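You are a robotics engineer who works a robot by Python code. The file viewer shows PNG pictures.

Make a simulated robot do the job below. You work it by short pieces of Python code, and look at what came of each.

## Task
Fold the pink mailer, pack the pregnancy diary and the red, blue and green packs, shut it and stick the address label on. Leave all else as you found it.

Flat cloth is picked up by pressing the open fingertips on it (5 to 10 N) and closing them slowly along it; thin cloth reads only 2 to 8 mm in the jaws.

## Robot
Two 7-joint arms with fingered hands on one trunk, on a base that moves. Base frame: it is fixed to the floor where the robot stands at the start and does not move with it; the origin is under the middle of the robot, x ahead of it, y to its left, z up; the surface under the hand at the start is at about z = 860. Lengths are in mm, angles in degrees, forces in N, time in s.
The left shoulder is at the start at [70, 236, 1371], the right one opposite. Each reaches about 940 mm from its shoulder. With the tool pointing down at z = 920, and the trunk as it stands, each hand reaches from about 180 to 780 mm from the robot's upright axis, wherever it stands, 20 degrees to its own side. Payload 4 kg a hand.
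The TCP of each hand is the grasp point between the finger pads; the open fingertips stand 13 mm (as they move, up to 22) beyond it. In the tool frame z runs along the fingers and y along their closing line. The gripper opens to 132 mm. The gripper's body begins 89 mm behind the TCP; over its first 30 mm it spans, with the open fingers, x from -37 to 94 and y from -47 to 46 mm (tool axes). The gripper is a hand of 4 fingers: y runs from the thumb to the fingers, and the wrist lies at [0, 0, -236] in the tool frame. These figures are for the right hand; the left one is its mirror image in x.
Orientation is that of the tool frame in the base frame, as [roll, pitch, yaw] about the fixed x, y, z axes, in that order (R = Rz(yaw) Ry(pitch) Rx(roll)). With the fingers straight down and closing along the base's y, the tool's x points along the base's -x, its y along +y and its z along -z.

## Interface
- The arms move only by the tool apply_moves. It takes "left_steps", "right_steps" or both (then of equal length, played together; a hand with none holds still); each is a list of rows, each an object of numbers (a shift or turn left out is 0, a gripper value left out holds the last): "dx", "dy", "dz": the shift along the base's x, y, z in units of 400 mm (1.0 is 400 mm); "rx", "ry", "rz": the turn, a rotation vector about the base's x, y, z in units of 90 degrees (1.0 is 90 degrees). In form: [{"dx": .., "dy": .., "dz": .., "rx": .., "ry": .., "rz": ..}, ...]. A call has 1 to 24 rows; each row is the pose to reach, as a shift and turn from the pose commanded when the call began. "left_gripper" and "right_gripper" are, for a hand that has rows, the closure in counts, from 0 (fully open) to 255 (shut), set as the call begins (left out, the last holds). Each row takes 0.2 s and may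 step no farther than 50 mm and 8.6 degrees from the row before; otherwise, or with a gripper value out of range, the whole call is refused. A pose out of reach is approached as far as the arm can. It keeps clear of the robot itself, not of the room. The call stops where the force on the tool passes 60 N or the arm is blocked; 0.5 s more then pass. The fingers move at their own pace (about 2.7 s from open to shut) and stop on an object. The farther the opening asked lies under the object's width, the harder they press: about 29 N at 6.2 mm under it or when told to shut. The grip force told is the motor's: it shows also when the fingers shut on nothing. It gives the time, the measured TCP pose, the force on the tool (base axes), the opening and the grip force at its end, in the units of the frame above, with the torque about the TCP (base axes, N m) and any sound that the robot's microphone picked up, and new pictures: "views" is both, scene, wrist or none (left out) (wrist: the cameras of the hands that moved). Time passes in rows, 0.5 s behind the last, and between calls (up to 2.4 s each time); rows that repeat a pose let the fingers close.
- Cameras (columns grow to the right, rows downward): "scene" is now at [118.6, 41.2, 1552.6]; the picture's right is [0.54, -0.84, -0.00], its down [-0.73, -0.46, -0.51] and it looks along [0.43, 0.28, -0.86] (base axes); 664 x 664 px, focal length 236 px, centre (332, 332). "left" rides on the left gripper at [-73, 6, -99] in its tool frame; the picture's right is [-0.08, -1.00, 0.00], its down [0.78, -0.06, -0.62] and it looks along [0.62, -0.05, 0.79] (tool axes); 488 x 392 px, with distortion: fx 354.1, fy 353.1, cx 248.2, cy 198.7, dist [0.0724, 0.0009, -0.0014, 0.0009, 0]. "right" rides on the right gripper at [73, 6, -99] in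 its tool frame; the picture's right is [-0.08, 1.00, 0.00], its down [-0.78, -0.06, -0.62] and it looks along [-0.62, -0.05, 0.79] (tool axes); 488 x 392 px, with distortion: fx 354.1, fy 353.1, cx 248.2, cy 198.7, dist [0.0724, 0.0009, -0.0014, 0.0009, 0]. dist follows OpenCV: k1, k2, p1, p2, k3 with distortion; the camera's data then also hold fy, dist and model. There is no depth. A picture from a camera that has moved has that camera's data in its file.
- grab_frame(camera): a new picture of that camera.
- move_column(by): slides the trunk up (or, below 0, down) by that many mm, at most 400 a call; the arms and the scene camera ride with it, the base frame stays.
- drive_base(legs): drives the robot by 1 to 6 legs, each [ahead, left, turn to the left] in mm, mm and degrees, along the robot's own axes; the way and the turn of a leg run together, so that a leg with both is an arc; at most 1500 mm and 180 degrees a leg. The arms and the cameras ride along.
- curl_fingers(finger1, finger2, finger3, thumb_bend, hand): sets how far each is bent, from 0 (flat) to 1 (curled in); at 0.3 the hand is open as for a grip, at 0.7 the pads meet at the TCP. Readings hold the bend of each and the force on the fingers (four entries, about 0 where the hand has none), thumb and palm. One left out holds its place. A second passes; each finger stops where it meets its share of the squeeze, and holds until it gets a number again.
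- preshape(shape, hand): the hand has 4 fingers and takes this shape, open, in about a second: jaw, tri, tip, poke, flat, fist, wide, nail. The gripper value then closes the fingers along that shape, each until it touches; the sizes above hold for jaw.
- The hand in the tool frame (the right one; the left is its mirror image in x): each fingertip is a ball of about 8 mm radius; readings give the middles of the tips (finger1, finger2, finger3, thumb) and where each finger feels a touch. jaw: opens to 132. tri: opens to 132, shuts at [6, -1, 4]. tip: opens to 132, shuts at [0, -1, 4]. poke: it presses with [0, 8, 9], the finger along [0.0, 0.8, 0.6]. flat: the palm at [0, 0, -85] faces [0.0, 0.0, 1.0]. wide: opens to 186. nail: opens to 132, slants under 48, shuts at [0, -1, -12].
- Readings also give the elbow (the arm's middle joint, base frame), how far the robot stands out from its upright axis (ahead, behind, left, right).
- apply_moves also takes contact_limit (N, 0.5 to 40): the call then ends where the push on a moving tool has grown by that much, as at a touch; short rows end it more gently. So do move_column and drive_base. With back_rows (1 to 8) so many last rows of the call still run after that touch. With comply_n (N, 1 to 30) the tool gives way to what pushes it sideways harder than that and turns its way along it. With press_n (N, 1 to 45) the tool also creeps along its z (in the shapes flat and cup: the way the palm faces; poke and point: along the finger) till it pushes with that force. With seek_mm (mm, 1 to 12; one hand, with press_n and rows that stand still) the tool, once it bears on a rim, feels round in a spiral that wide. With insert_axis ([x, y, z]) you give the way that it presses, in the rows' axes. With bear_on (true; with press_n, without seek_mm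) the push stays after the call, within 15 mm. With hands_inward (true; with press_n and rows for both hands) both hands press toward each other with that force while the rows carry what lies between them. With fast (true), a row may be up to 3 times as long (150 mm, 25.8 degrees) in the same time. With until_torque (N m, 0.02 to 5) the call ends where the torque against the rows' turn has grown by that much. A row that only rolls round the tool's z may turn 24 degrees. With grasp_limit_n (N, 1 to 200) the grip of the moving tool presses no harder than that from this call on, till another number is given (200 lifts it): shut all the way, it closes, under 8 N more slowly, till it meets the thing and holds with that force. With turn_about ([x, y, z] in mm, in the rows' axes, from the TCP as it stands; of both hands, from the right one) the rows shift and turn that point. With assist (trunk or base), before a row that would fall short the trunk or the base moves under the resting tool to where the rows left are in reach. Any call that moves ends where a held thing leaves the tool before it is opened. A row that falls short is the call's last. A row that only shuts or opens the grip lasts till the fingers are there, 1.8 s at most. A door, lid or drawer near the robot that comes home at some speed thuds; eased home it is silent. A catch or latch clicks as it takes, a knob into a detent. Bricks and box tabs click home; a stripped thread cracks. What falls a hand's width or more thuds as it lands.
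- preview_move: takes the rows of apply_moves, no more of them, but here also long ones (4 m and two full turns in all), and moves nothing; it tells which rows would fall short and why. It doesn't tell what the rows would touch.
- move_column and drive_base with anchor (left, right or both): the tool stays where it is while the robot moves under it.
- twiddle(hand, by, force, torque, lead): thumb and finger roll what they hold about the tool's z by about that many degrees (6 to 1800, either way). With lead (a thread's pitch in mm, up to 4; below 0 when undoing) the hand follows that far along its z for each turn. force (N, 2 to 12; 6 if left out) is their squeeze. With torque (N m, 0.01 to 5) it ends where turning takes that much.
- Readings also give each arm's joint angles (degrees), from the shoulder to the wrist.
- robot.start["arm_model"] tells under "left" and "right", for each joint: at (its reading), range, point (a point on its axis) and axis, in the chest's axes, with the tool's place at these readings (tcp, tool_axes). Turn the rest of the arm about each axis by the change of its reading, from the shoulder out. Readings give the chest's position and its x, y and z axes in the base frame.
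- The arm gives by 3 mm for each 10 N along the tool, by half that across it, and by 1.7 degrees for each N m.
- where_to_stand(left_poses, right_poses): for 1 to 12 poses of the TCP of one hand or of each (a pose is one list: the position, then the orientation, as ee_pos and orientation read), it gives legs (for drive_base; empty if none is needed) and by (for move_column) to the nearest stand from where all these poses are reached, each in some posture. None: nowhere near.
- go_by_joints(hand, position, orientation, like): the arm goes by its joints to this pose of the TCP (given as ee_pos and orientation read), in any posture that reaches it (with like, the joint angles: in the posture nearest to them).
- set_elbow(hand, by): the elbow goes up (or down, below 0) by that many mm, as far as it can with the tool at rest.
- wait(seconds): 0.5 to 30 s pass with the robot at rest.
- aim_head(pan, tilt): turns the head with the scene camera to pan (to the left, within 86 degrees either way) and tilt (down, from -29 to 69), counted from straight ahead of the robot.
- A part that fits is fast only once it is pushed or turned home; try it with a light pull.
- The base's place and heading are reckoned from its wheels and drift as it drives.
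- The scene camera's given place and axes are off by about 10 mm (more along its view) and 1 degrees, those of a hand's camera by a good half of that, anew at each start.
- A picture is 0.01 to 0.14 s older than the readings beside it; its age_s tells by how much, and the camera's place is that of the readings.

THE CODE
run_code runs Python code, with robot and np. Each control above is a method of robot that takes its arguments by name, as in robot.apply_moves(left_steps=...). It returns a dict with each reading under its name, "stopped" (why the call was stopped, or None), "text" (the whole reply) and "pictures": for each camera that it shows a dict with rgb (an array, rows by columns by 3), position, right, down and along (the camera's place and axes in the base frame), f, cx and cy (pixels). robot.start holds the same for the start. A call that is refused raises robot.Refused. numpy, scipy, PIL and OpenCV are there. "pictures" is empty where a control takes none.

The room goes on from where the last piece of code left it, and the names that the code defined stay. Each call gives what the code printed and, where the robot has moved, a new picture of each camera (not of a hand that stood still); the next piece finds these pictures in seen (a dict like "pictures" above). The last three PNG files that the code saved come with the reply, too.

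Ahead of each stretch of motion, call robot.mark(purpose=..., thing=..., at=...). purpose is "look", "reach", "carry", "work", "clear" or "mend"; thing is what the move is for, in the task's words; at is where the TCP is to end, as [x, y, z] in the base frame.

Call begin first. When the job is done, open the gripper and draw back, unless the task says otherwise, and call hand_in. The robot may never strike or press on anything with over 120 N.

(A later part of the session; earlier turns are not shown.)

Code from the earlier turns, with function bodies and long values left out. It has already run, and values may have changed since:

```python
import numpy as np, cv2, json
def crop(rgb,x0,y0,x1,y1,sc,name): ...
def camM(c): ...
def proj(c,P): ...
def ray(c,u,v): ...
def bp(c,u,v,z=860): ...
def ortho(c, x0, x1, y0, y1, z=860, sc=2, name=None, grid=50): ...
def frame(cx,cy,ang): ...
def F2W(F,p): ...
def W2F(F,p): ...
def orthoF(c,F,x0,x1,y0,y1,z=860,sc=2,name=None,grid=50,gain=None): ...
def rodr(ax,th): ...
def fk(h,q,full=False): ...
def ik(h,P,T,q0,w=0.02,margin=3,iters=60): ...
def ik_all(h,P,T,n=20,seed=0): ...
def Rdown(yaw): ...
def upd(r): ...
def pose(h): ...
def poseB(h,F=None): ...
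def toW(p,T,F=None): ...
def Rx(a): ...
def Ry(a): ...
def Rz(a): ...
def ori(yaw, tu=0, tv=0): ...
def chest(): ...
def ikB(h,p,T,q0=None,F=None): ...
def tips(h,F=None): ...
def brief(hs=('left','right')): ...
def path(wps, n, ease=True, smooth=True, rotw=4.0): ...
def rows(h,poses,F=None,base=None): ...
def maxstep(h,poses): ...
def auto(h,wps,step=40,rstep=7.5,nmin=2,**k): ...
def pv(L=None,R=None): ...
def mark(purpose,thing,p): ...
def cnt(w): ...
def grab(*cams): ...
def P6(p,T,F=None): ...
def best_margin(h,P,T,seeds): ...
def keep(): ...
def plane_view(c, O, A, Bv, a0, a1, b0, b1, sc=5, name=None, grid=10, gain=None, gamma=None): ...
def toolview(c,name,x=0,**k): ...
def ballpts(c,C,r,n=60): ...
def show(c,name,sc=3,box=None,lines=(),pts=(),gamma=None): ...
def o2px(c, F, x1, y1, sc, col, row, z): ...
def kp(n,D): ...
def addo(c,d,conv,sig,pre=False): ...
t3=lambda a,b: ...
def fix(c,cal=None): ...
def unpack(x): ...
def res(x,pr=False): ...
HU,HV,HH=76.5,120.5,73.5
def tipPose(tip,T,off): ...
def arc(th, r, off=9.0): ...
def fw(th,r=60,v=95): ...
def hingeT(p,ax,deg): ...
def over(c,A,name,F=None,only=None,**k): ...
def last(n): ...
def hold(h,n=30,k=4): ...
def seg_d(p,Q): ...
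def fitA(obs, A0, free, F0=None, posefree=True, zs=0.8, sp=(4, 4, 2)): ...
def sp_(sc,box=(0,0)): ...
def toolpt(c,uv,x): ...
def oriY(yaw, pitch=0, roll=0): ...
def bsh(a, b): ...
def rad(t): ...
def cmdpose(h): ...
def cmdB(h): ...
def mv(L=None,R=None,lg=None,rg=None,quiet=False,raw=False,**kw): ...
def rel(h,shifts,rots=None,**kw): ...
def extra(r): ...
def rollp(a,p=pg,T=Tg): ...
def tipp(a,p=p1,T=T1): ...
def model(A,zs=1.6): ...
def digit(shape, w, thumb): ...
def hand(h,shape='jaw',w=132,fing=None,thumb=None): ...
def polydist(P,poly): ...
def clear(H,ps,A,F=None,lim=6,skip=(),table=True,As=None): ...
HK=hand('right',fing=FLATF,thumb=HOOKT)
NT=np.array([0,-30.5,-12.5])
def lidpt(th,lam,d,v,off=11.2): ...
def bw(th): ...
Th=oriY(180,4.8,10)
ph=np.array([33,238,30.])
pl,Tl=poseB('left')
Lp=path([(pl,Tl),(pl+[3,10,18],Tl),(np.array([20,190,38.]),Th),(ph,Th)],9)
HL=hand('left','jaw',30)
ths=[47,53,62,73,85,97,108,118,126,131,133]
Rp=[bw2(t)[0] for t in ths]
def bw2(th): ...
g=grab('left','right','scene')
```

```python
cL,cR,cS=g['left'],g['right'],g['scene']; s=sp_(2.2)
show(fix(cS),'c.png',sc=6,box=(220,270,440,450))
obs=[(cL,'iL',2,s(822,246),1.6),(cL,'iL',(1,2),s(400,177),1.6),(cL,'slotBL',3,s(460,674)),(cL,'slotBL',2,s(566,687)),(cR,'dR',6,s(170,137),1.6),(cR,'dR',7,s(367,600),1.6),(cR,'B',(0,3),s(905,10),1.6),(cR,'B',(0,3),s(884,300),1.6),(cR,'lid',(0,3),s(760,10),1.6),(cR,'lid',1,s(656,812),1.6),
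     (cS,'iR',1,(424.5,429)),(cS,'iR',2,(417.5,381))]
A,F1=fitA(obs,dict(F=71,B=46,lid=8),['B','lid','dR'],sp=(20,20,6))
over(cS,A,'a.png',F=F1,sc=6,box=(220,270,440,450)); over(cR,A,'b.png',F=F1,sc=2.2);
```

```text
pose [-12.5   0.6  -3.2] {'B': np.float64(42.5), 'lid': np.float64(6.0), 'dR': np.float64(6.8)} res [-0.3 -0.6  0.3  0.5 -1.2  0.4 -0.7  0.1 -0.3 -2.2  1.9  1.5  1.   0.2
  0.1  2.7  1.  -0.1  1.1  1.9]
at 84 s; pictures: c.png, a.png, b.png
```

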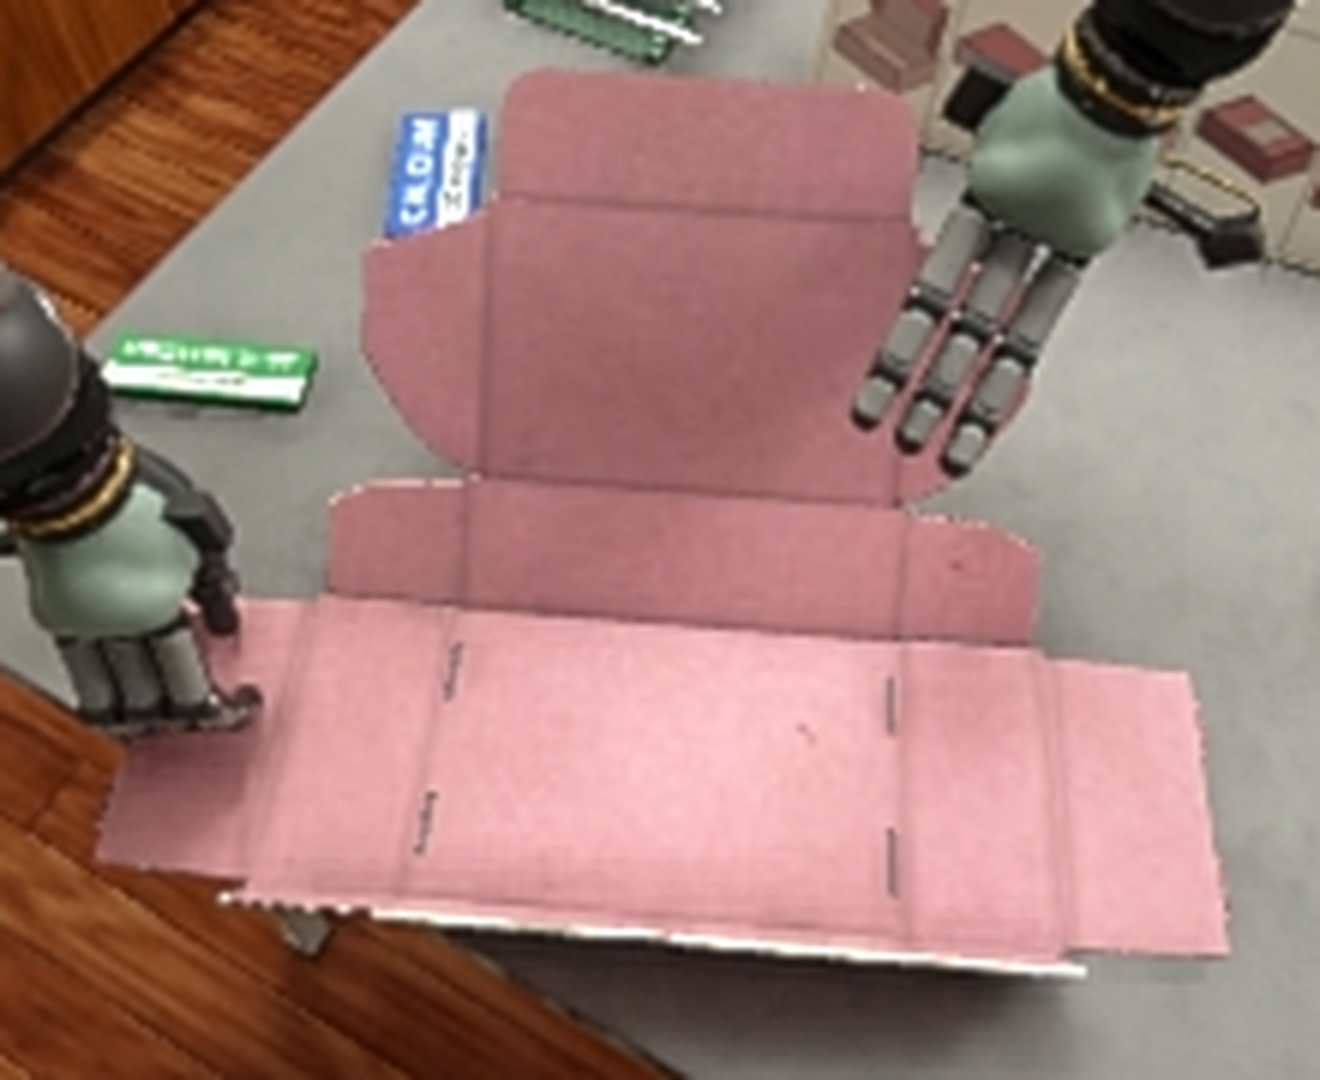

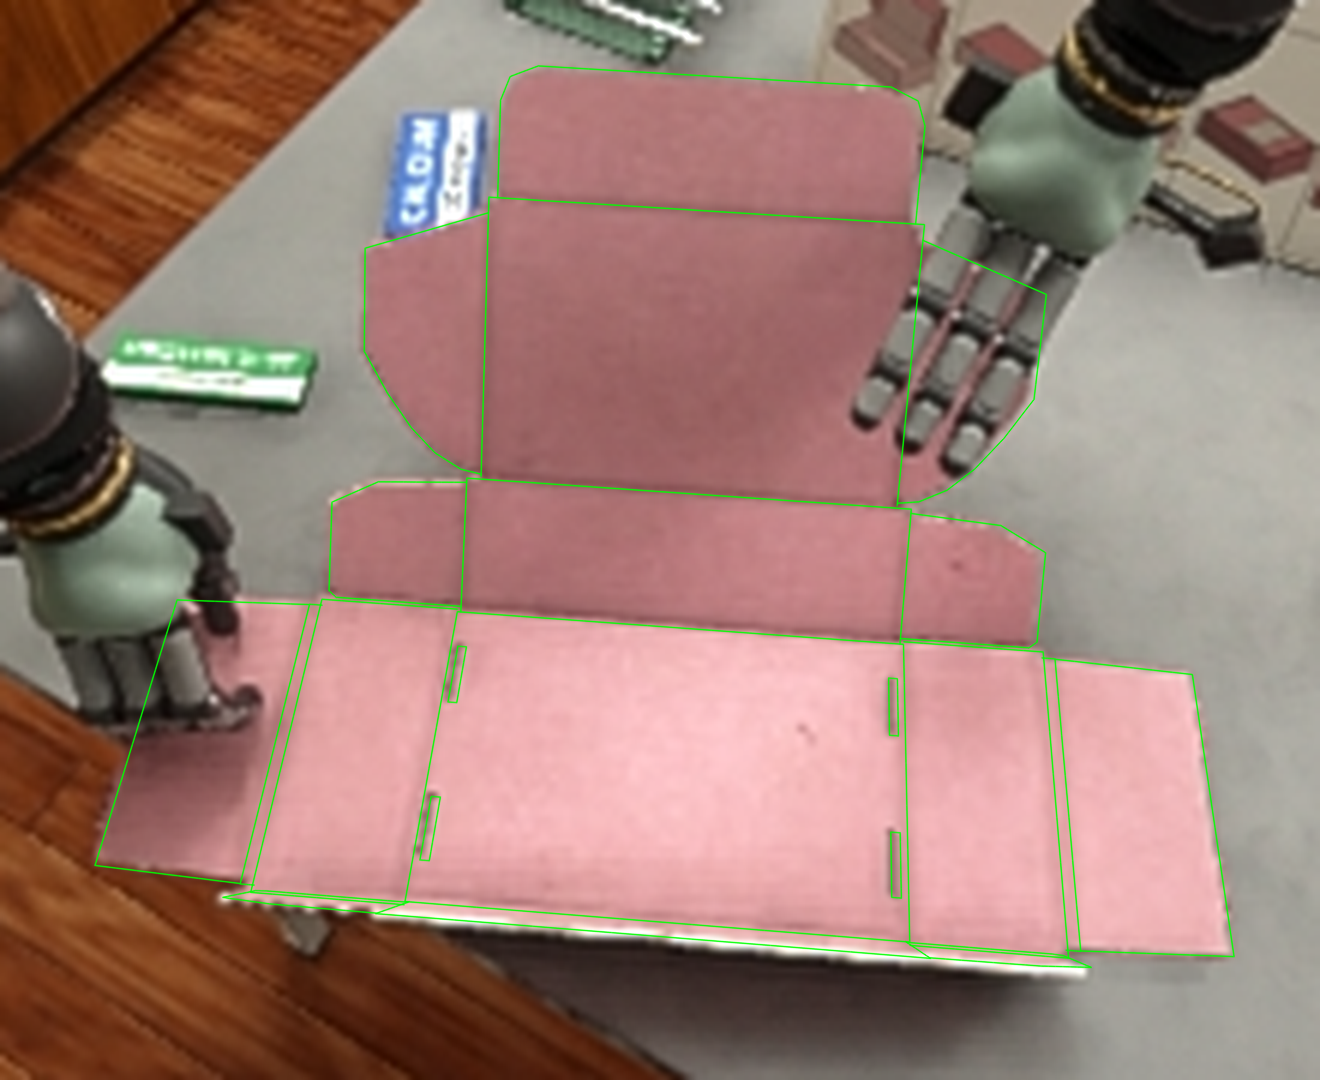

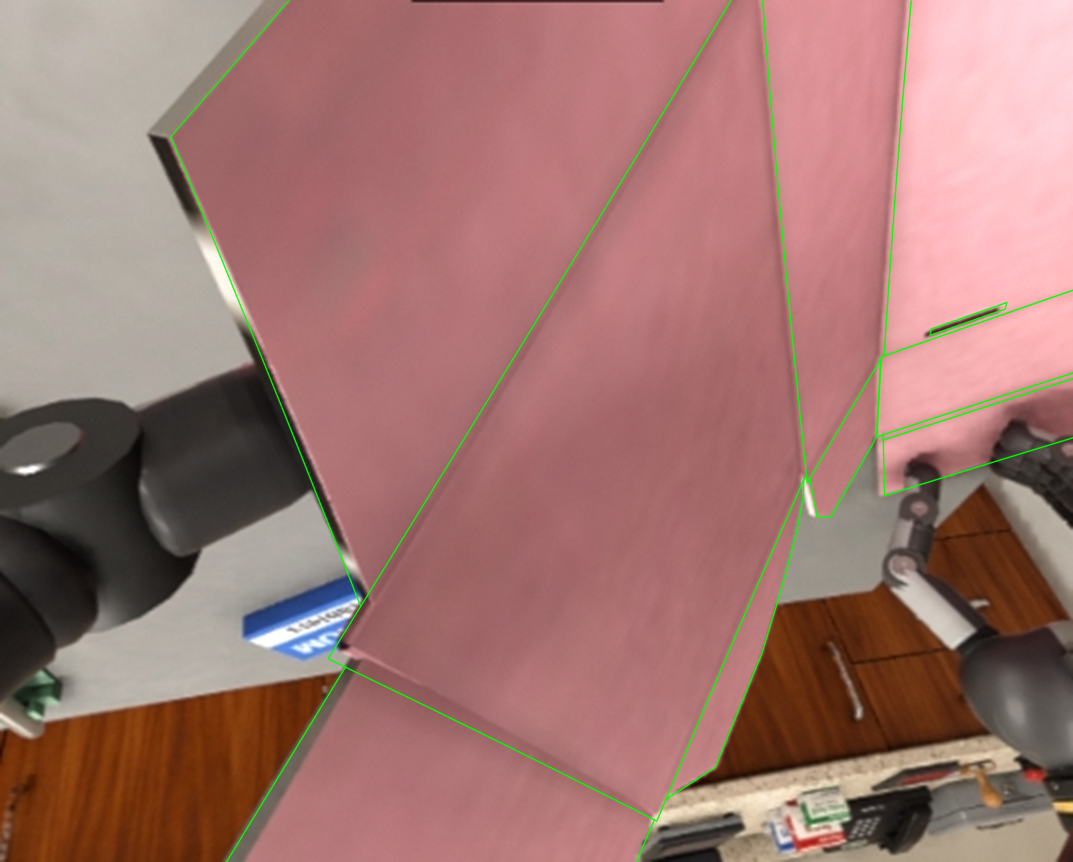

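```python
B=F1; brief(['right'])
ths=[42,44,50,60,72,85,97,108,118,126,131,133,133]
Rp=[bw2(t)[0] for t in ths]; p0,T0=poseB('right'); Rp[0]=((Rp[0][0]+p0)/2,Rp[0][1]); print(maxstep('right',Rp),Rp[0][0],Rp[1][0])
mark('work','pink mailer back wall',Rp[-1][0])
r=mv(R=Rp); brief(['left'])
g=grab('left','right','scene'); over(g['scene'],dict(F=71,B=131,lid=10),'a.png',sc=5,box=(200,290,450,490)); over(g['right'],dict(F=71,B=131,lid=10),'b.png',sc=2.2);
```

```text
t 83.9 stopped None
right p [ 193.1 -124.4  137.6] z [-0.084  0.329 -0.941] y [-0.953  0.249  0.173] F [ 1.   0.2 -1.9] M [ 0.01  0.03 -0.02] w 120.6 gf 0.1 fingers ff [0.1, 0.1, 0.1, 0.0, 0.4, 0.0]
    tips [[90.5, -123.7, 159.2], [96.2, -102.4, 166.0], [103.4, -82.2, 172.5], [224.3, -136.1, 144.0]] q [93.7, 34.0, -111.3, 83.5, -58.0, 20.2, -17.3]
(np.float64(43.420094040434556), np.float64(4.98362677129784)) [ 187.55057615 -128.52132379  131.45040999] [ 177.38713187 -132.60094943  129.93029185]
   > left_touch: [[-28.1, 21.7, 14.6], -, -, [-6.1, -26.6, 13.7]]
   > right_touch: [-, -, -, [5.4, -28.2, -1.7]]
t 87.5 stopped None
right p [ -87.2 -145.   121. ] z [-0.029  0.303 -0.953] y [-0.995 -0.096 -0.   ] F [ 0.6 -0.2  0.2] M [-0.02 -0.02 -0.03] w 120.6 gf 0.2 fingers ff [0.0, 0.0, 0.0, 0.1, 0.8, 0.1]
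    tips [[-186.1, -179.9, 124.9], [-189.2, -158.1, 131.8], [-190.5, -136.8, 138.7], [-55.2, -146.4, 132.7]] q [90.9, 55.9, -116.5, 142.5, -55.0, -16.4, -14.0]
t 87.5 stopped None
left p [ 31.4 237.1  17.9] z [-0.061 -0.159 -0.985] y [-0.996 -0.058  0.071] F [-5.9  5.3 36.3] M [0.58 0.07 0.02] w 30.7 gf 0.0 jaw ff [17.4, 0.1, 0.1, 0.0, 18.0, 0.1]
    tips [[6.5, 257.0, 10.4], [8.1, 235.6, 14.6], [10.4, 212.4, 17.4], [55.2, 238.1, 13.3]] q [87.6, 46.7, -123.0, 104.5, -51.4, -1.3, -35.2]
at 88 s; pictures: scene, right, a.png, b.png
```

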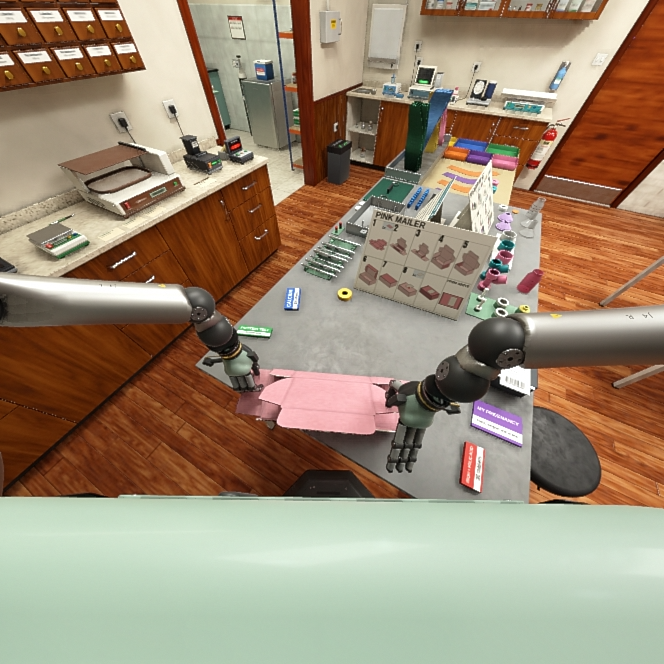

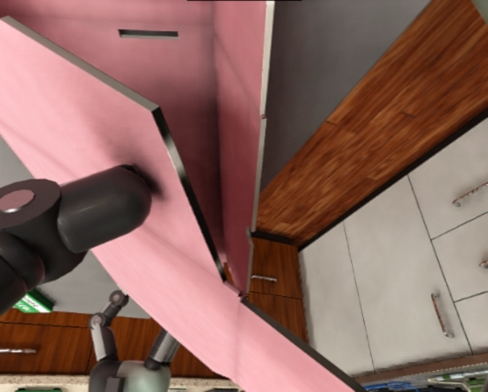

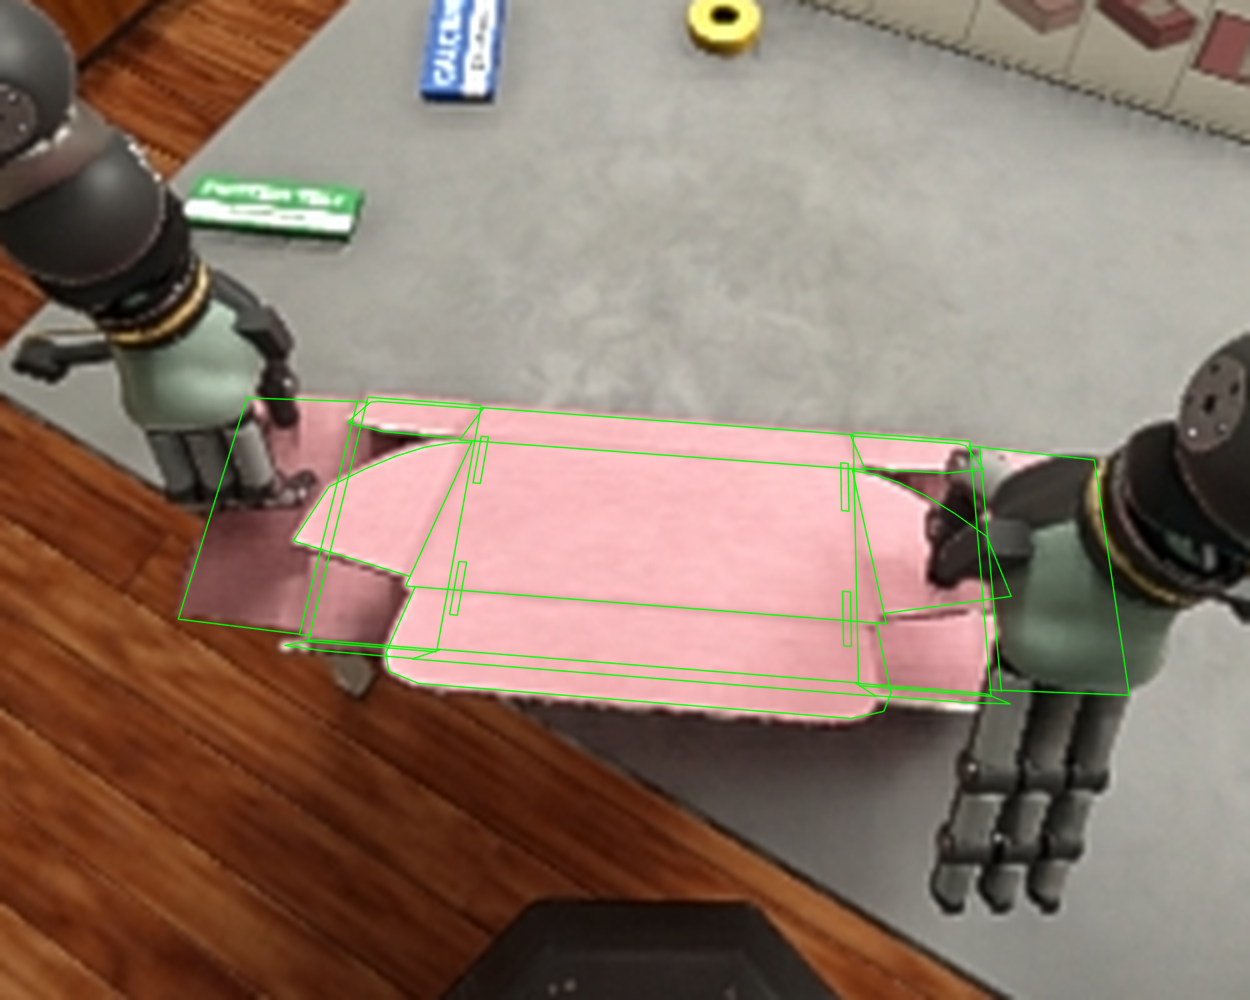

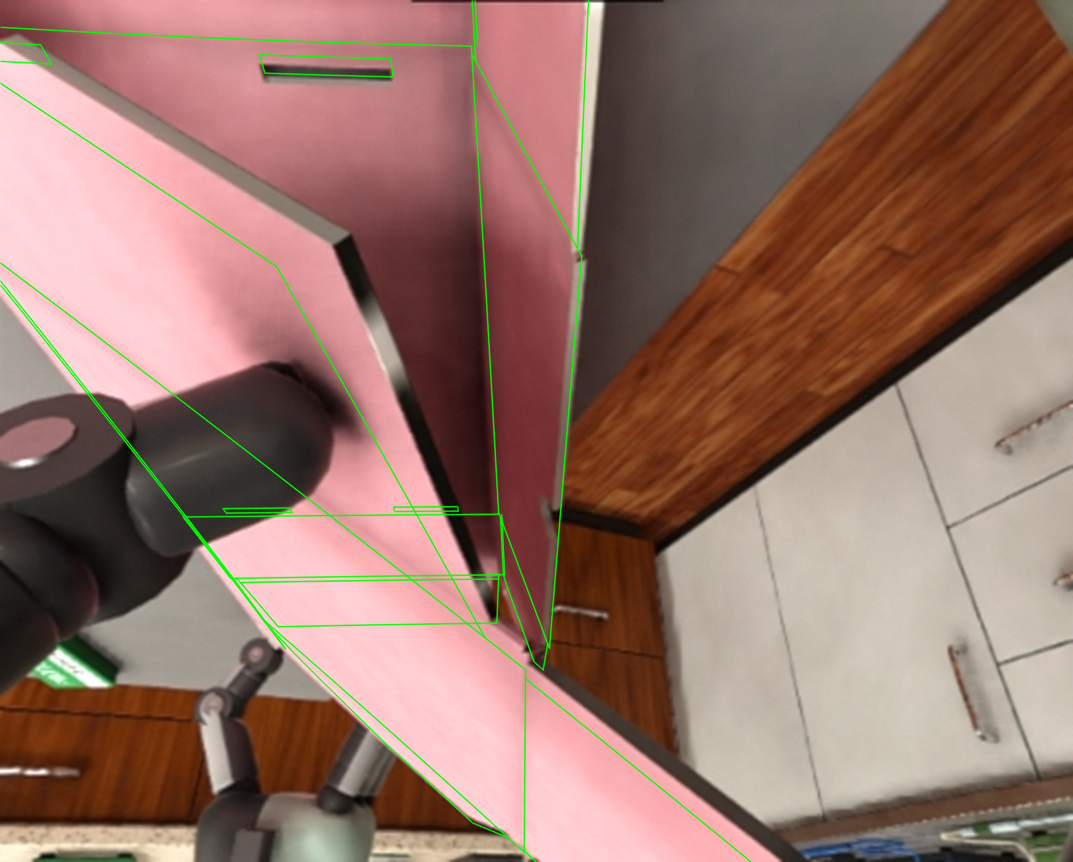

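```python
crop(g['scene']['rgb'],350,200,505,325,8,'c.png'); BOARD=g['scene']
Rp=[bw2(t)[0] for t in (135,138,141,142,142)]; pv(R=Rp)
r=mv(R=Rp)
g=grab('right','scene'); over(g['scene'],dict(F=71,B=139,lid=12),'a.png',sc=5,box=(200,340,450,490));
```

```text
every row is in reach
right fingertips at the last pose, as now bent (base frame): [[206.0, 49.0, 963.0], [191.0, 64.0, 970.0], [175.0, 79.0, 978.0], [288.0, 157.0, 972.0]]
   > left_touch: [[-27.3, 21.4, 13.9], -, -, [-6.1, -25.6, 14.2]]
   > right_touch: [-, -, -, [6.1, -29.3, -2.5]]
t 89.0 stopped None
right p [-106.  -145.6   97.9] z [-0.03   0.304 -0.952] y [-0.995 -0.104 -0.002] F [ 0.2 -1.3  1.7] M [ 0.02 -0.02 -0.05] w 121.0 gf 1.0 fingers ff [0.1, 0.0, 0.0, 0.0, 1.6, 0.0]
    tips [[-204.5, -181.3, 101.6], [-207.8, -159.5, 108.5], [-209.3, -138.3, 115.5], [-73.8, -146.0, 109.2]] q [86.2, 56.2, -118.4, 142.6, -52.5, -21.9, -17.4]
at 89 s; pictures: scene, right, c.png, a.png
```

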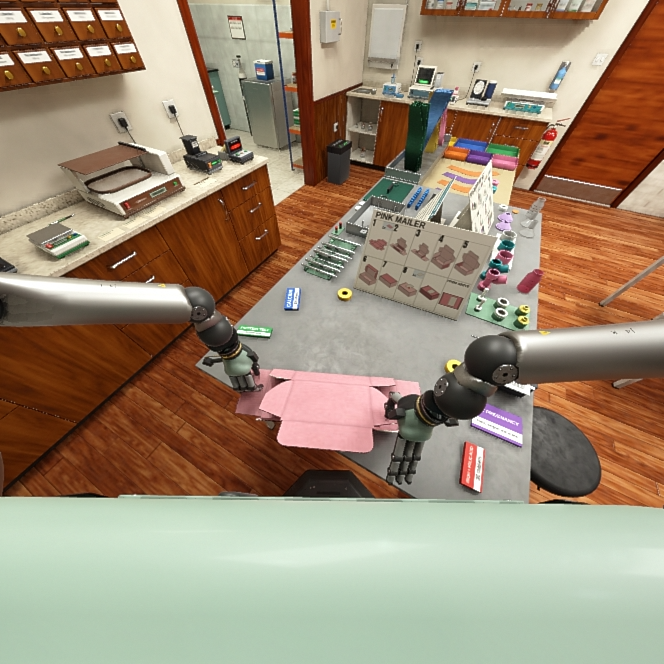

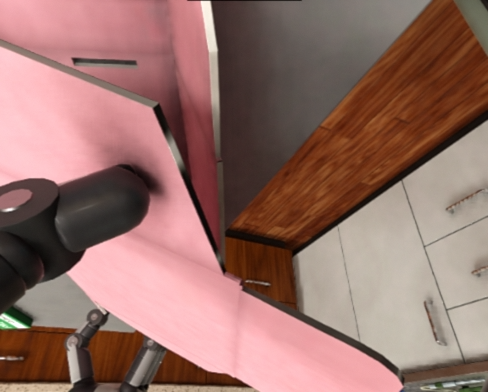

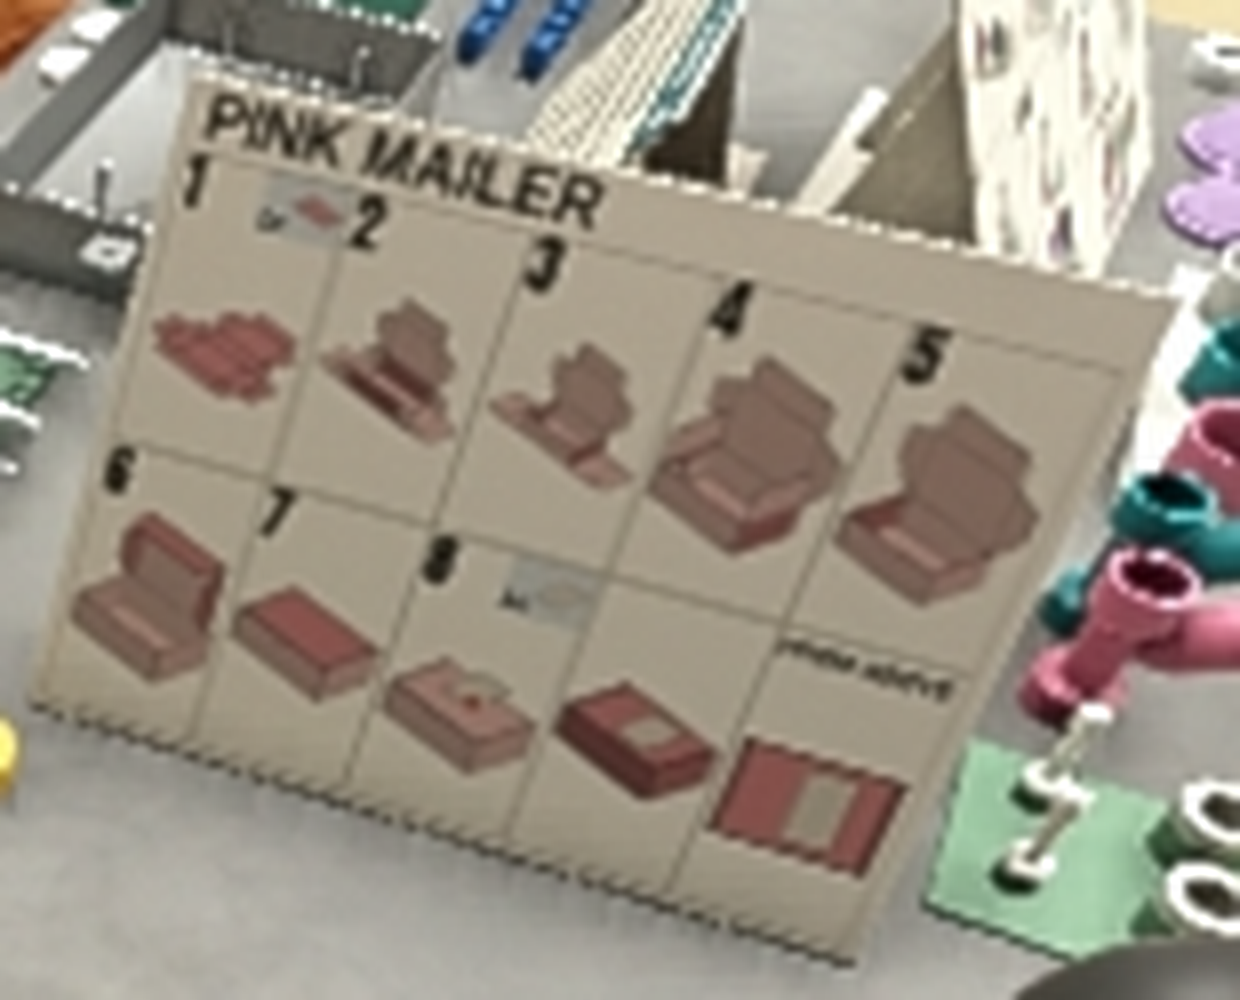

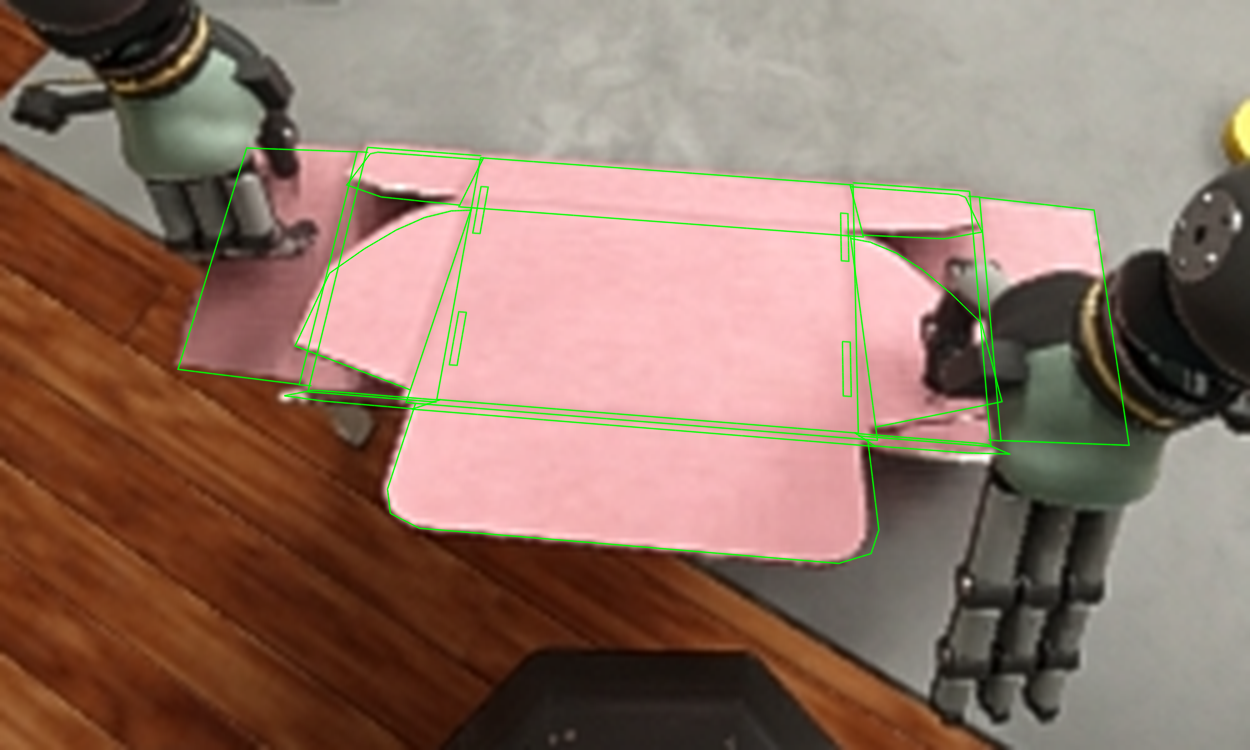

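```python
keep()
ths=[138,128,115,102,89,77,67,60]
Rp=[bw2(t)[0] for t in ths]
pe,Te=Rp[-1]
out=(np.array([120,-235,135.]),oriY(176,8,-28))
Rp+=[(pe+[16,-14,2],Te),((pe+[22,-48,4]),oriY(170,8,-20)),((pe+[22,-48,4]+out[0])/2+[4,-6,4],oriY(173,8,-24)),out]
print(maxstep('right',Rp)); clear(HK,Rp[-6:],dict(F=71,B=70,lid=6),lim=12)
mark('clear','pink mailer back wall',out[0])
r=mv(R=Rp)
r=upd(robot.preshape(shape='jaw',hand='right')); extra(r)
g=grab('right','scene','left'); over(g['scene'],dict(F=71,B=68,lid=6),'a.png',sc=5,box=(200,270,450,460)); over(g['right'],dict(F=71,B=68,lid=6),'b.png',sc=2.4);
```

```text
(np.float64(42.407966649857656), np.float64(4.653628760087965))
0 [112.0, -136.0, 168.0] ['dR:thtip 1']
1 [133.0, -135.0, 159.0] []
2 [149.0, -149.0, 161.0] []
3 [155.0, -183.0, 163.0] []
4 [142.0, -215.0, 153.0] []
5 [120.0, -235.0, 135.0] []
   > left_touch: [[-27.4, 21.6, 15.0], -, -, [-6.6, -26.3, 14.3]]
t 91.9 stopped None
right p [ 120.9 -238.6  136.8] z [-0.096  0.484 -0.87 ] y [-0.988  0.06   0.142] F [ 0.4  0.6 -0.5] M [0.03 0.01 0.  ] w 120.5 gf 0.0 fingers ff [0.1, 0.0, 0.0, 0.0, 0.0, 0.0]
    tips [[18.7, -258.0, 150.4], [20.5, -237.7, 161.3], [24.0, -218.3, 171.9], [153.6, -246.3, 142.5]] q [94.8, 59.2, -115.1, 98.6, -52.6, 24.3, -38.5]
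   > left_touch: [[-27.6, 21.7, 13.6], -, -, [-6.4, -25.8, 14.1]]
at 93 s; pictures: scene, right, a.png, b.png
```

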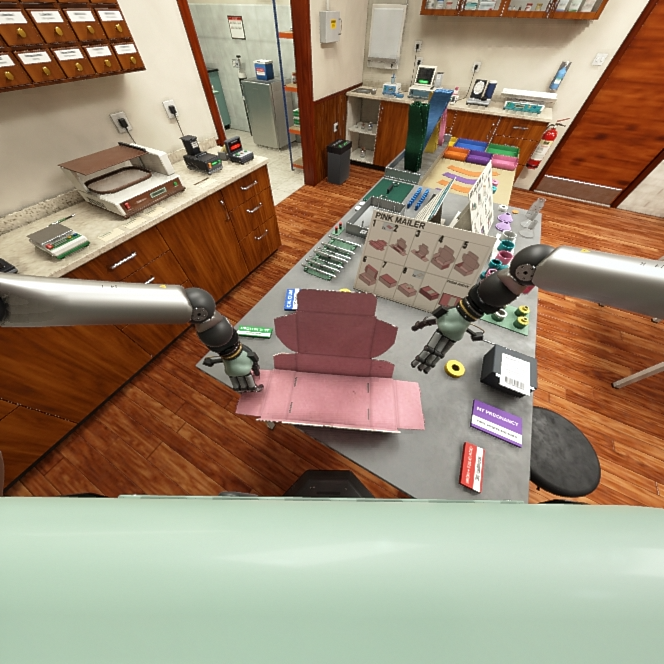

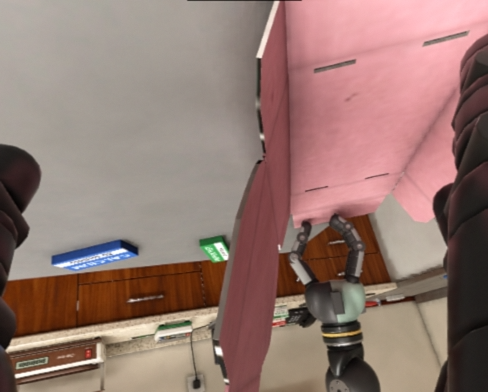

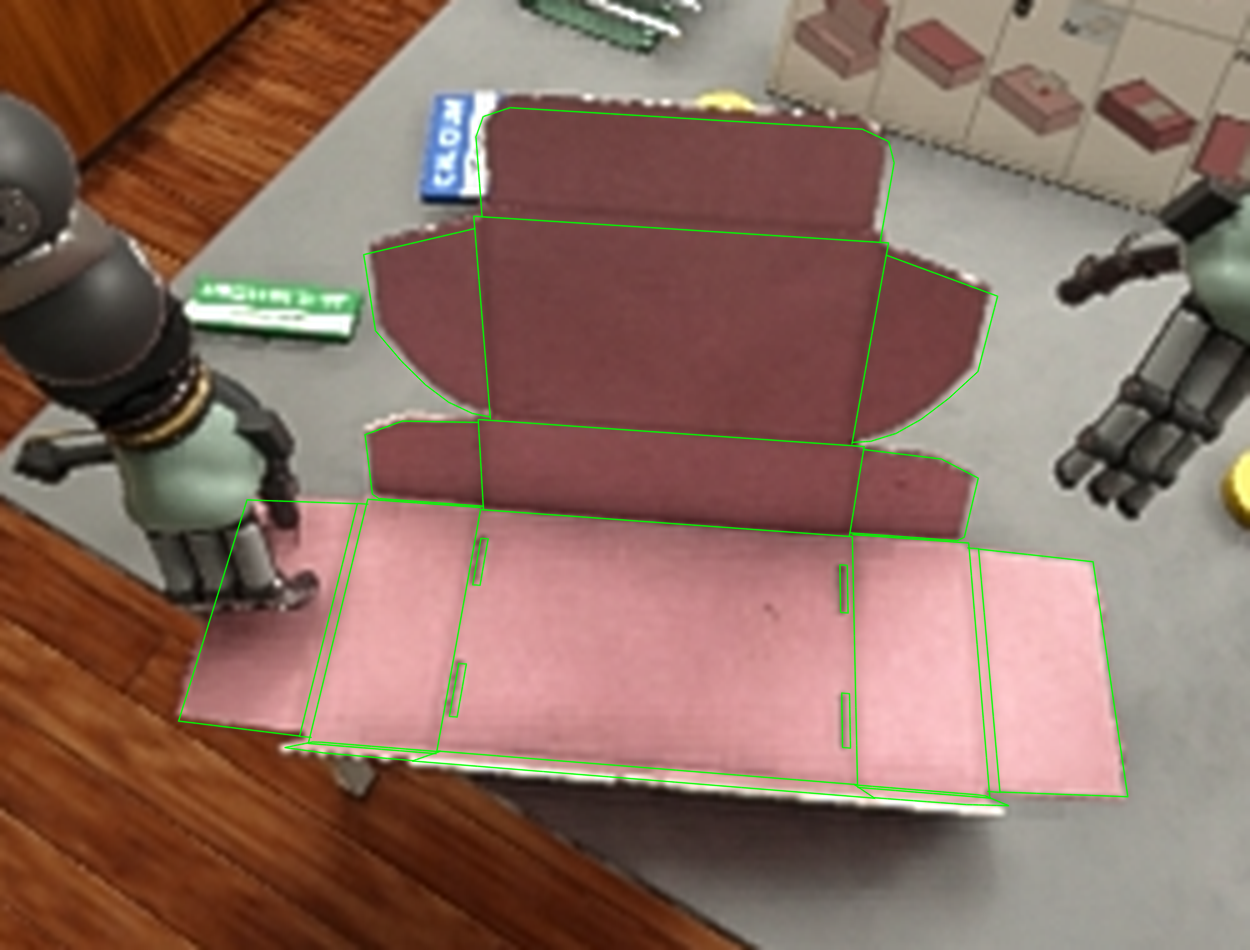

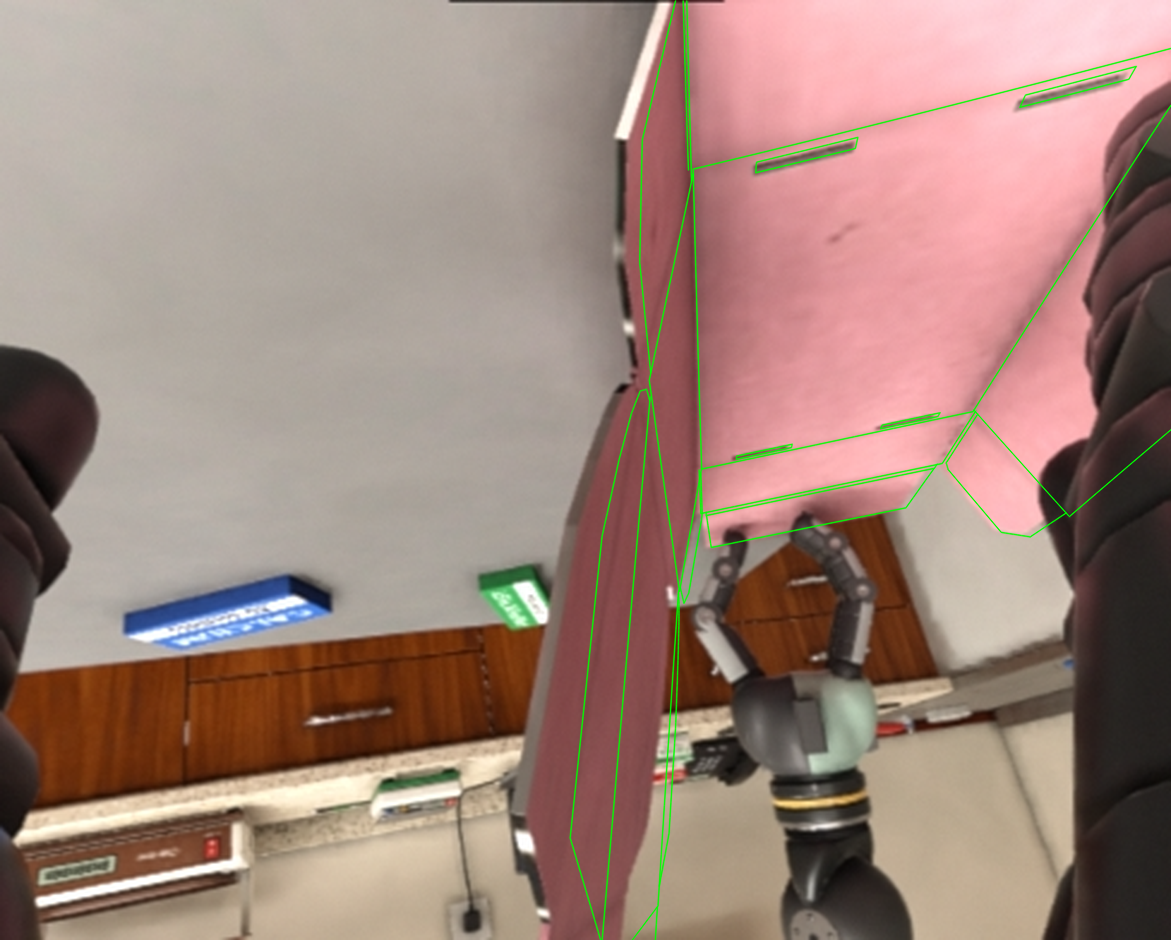

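```python
def earpt(S,t,th,ps,s,h,off=11.6):
    sg=1 if S=='B' else -1; a=np.radians(th); b=np.radians(ps)
    d=np.array([sg*np.cos(a),0,np.sin(a)]); n=np.array([-sg*np.sin(a),0,np.cos(a)]); v=np.array([0,t,0.])
    return np.array([sg*HU,t*117.5,1.6])+h*d+s*(np.cos(b)*v+np.sin(b)*n)+off*(np.sin(b)*v-np.cos(b)*n)
TH60=np.array([0,-38.3,4.1])
def ebr(ps,t=-1):
    th=np.interp(ps,[0,15,45,90,130,175],[65,74,72,65,59,56]); h=np.interp(ps,[0,60,100,170],[34,28,24,26]); s=np.interp(ps,[0,60,170],[56,54,54])
    T=oriY(180,np.interp(ps,[0,60,130],[8,0,-4]),t*np.interp(ps,[0,50,110,170],[36,22,4,0]))
    return tipPose(earpt('B',t,th,ps,s,h),T,TH60),{'F':71,'B':th,'lid':7,'eB'+('R' if t<0 else 'L'):ps}
p0_,T0_=ebr(0)[0]
ent=[(p0_+[12,-38,40],T0_),(p0_+[11,-16,8],T0_),(p0_+[5,-2,0],T0_)]
Ra=auto('right',ent,step=30); HR=hand('right','jaw',60)
clear(HR,Ra,dict(F=71,B=65,lid=7),lim=8)
pss=[4,14,28,44,60,76,92,108,122,132,136]
Rb=[ebr(x)[0] for x in pss]
clear(HR,Rb+[ebr(x)[0] for x in (150,165,172)],None,As=[ebr(x)[1] for x in pss+[150,165,172]],lim=8); print(maxstep('right',Ra+Rb),len(Ra+Rb)); pv(R=Ra+Rb)
```

```text
0 [114.0, -237.0, 131.0] []
1 [96.0, -232.0, 114.0] []
2 [82.0, -224.0, 95.0] []
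3 [76.0, -214.0, 76.0] []
4 [75.0, -201.0, 54.0] ['eBR:thtip 5']
5 [73.0, -185.0, 39.0] ['eBR:thtip 6']
6 [69.0, -178.0, 36.0] ['eBR:thtip 4']
0 [59.0, -176.0, 38.0] ['eBR:thtip -0']
1 [46.0, -176.0, 41.0] ['eBR:thtip -0']
2 [33.0, -174.0, 42.0] ['eBR:thtip -0']
3 [19.0, -166.0, 44.0] ['eBR:thtip -0']
4 [10.0, -156.0, 46.0] ['eBR:thtip -0']
5 [3.0, -143.0, 49.0] ['eBR:thtip -0']
6 [-0.0, -128.0, 50.0] ['eBR:thtip -0']
7 [1.0, -112.0, 51.0] ['eBR:thtip -0']
8 [5.0, -99.0, 51.0] ['eBR:thtip -0']
9 [10.0, -90.0, 49.0] ['eBR:thtip -0']
10 [12.0, -87.0, 48.0] ['eBR:thtip -0']
11 [20.0, -77.0, 44.0] ['eBR:thtip -0']
12 [31.0, -68.0, 38.0] ['eBR:thtip -0']
13 [37.0, -66.0, 35.0] ['eBR:thtip -0']
(np.float64(25.46877546165468), np.float64(5.143051663106396)) 18
every row is in reach
right fingertips at the last pose, as now bent (base frame): [[274.0, 197.0, 894.0], [258.0, 213.0, 898.0], [244.0, 231.0, 898.0], [374.0, 302.0, 909.0]]
at 93 s; pictures: scene
```

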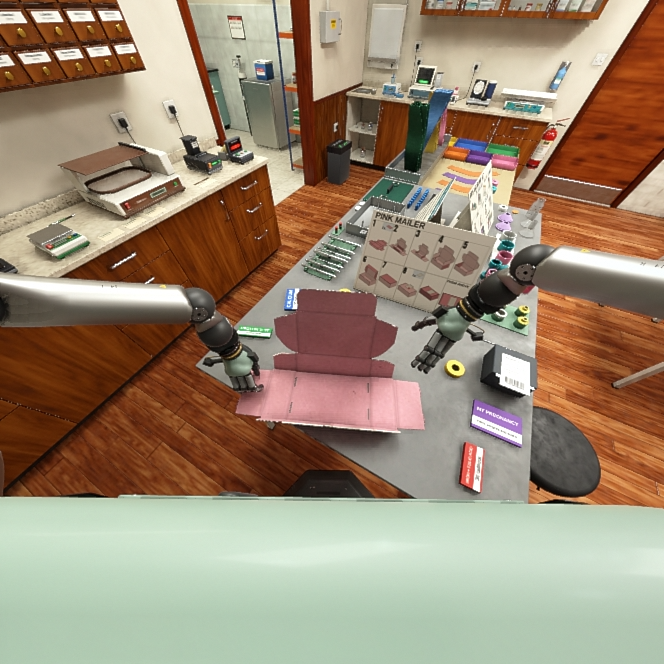

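```python
mark('work','pink mailer back right ear',ebr(170)[0][0])
r=mv(R=Ra+Rb,rg=cnt(60))
g=grab('right','scene','left'); A_=ebr(136)[1]
over(g['right'],A_,'b.png',sc=2.4); over(g['scene'],A_,'a.png',sc=5,box=(200,270,450,460));
```

```text
> left_touch: [[-28.3, 22.5, 14.6], -, -, [-5.9, -25.4, 14.3]]
   > right_touch: [-, -, -, [-6.6, -42.5, 13.0]]
t 97.1 stopped None
right p [  9.1 -84.   47.7] z [ 0.07   0.039 -0.997] y [-0.998 -0.001 -0.07 ] F [ 0.2 -0.1 -0.3] M [ 0.02 -0.01 -0.02] w 59.0 gf 0.0 jaw ff [0.0, 0.0, 0.0, 0.0, 0.5, 0.0]
    tips [[-28.0, -107.3, 39.0], [-28.6, -84.1, 39.4], [-28.2, -61.0, 41.2], [48.9, -84.8, 46.7]] q [85.6, 25.0, -116.2, 116.1, -63.9, -19.7, 1.7]
at 97 s; pictures: scene, right, b.png, a.png
```

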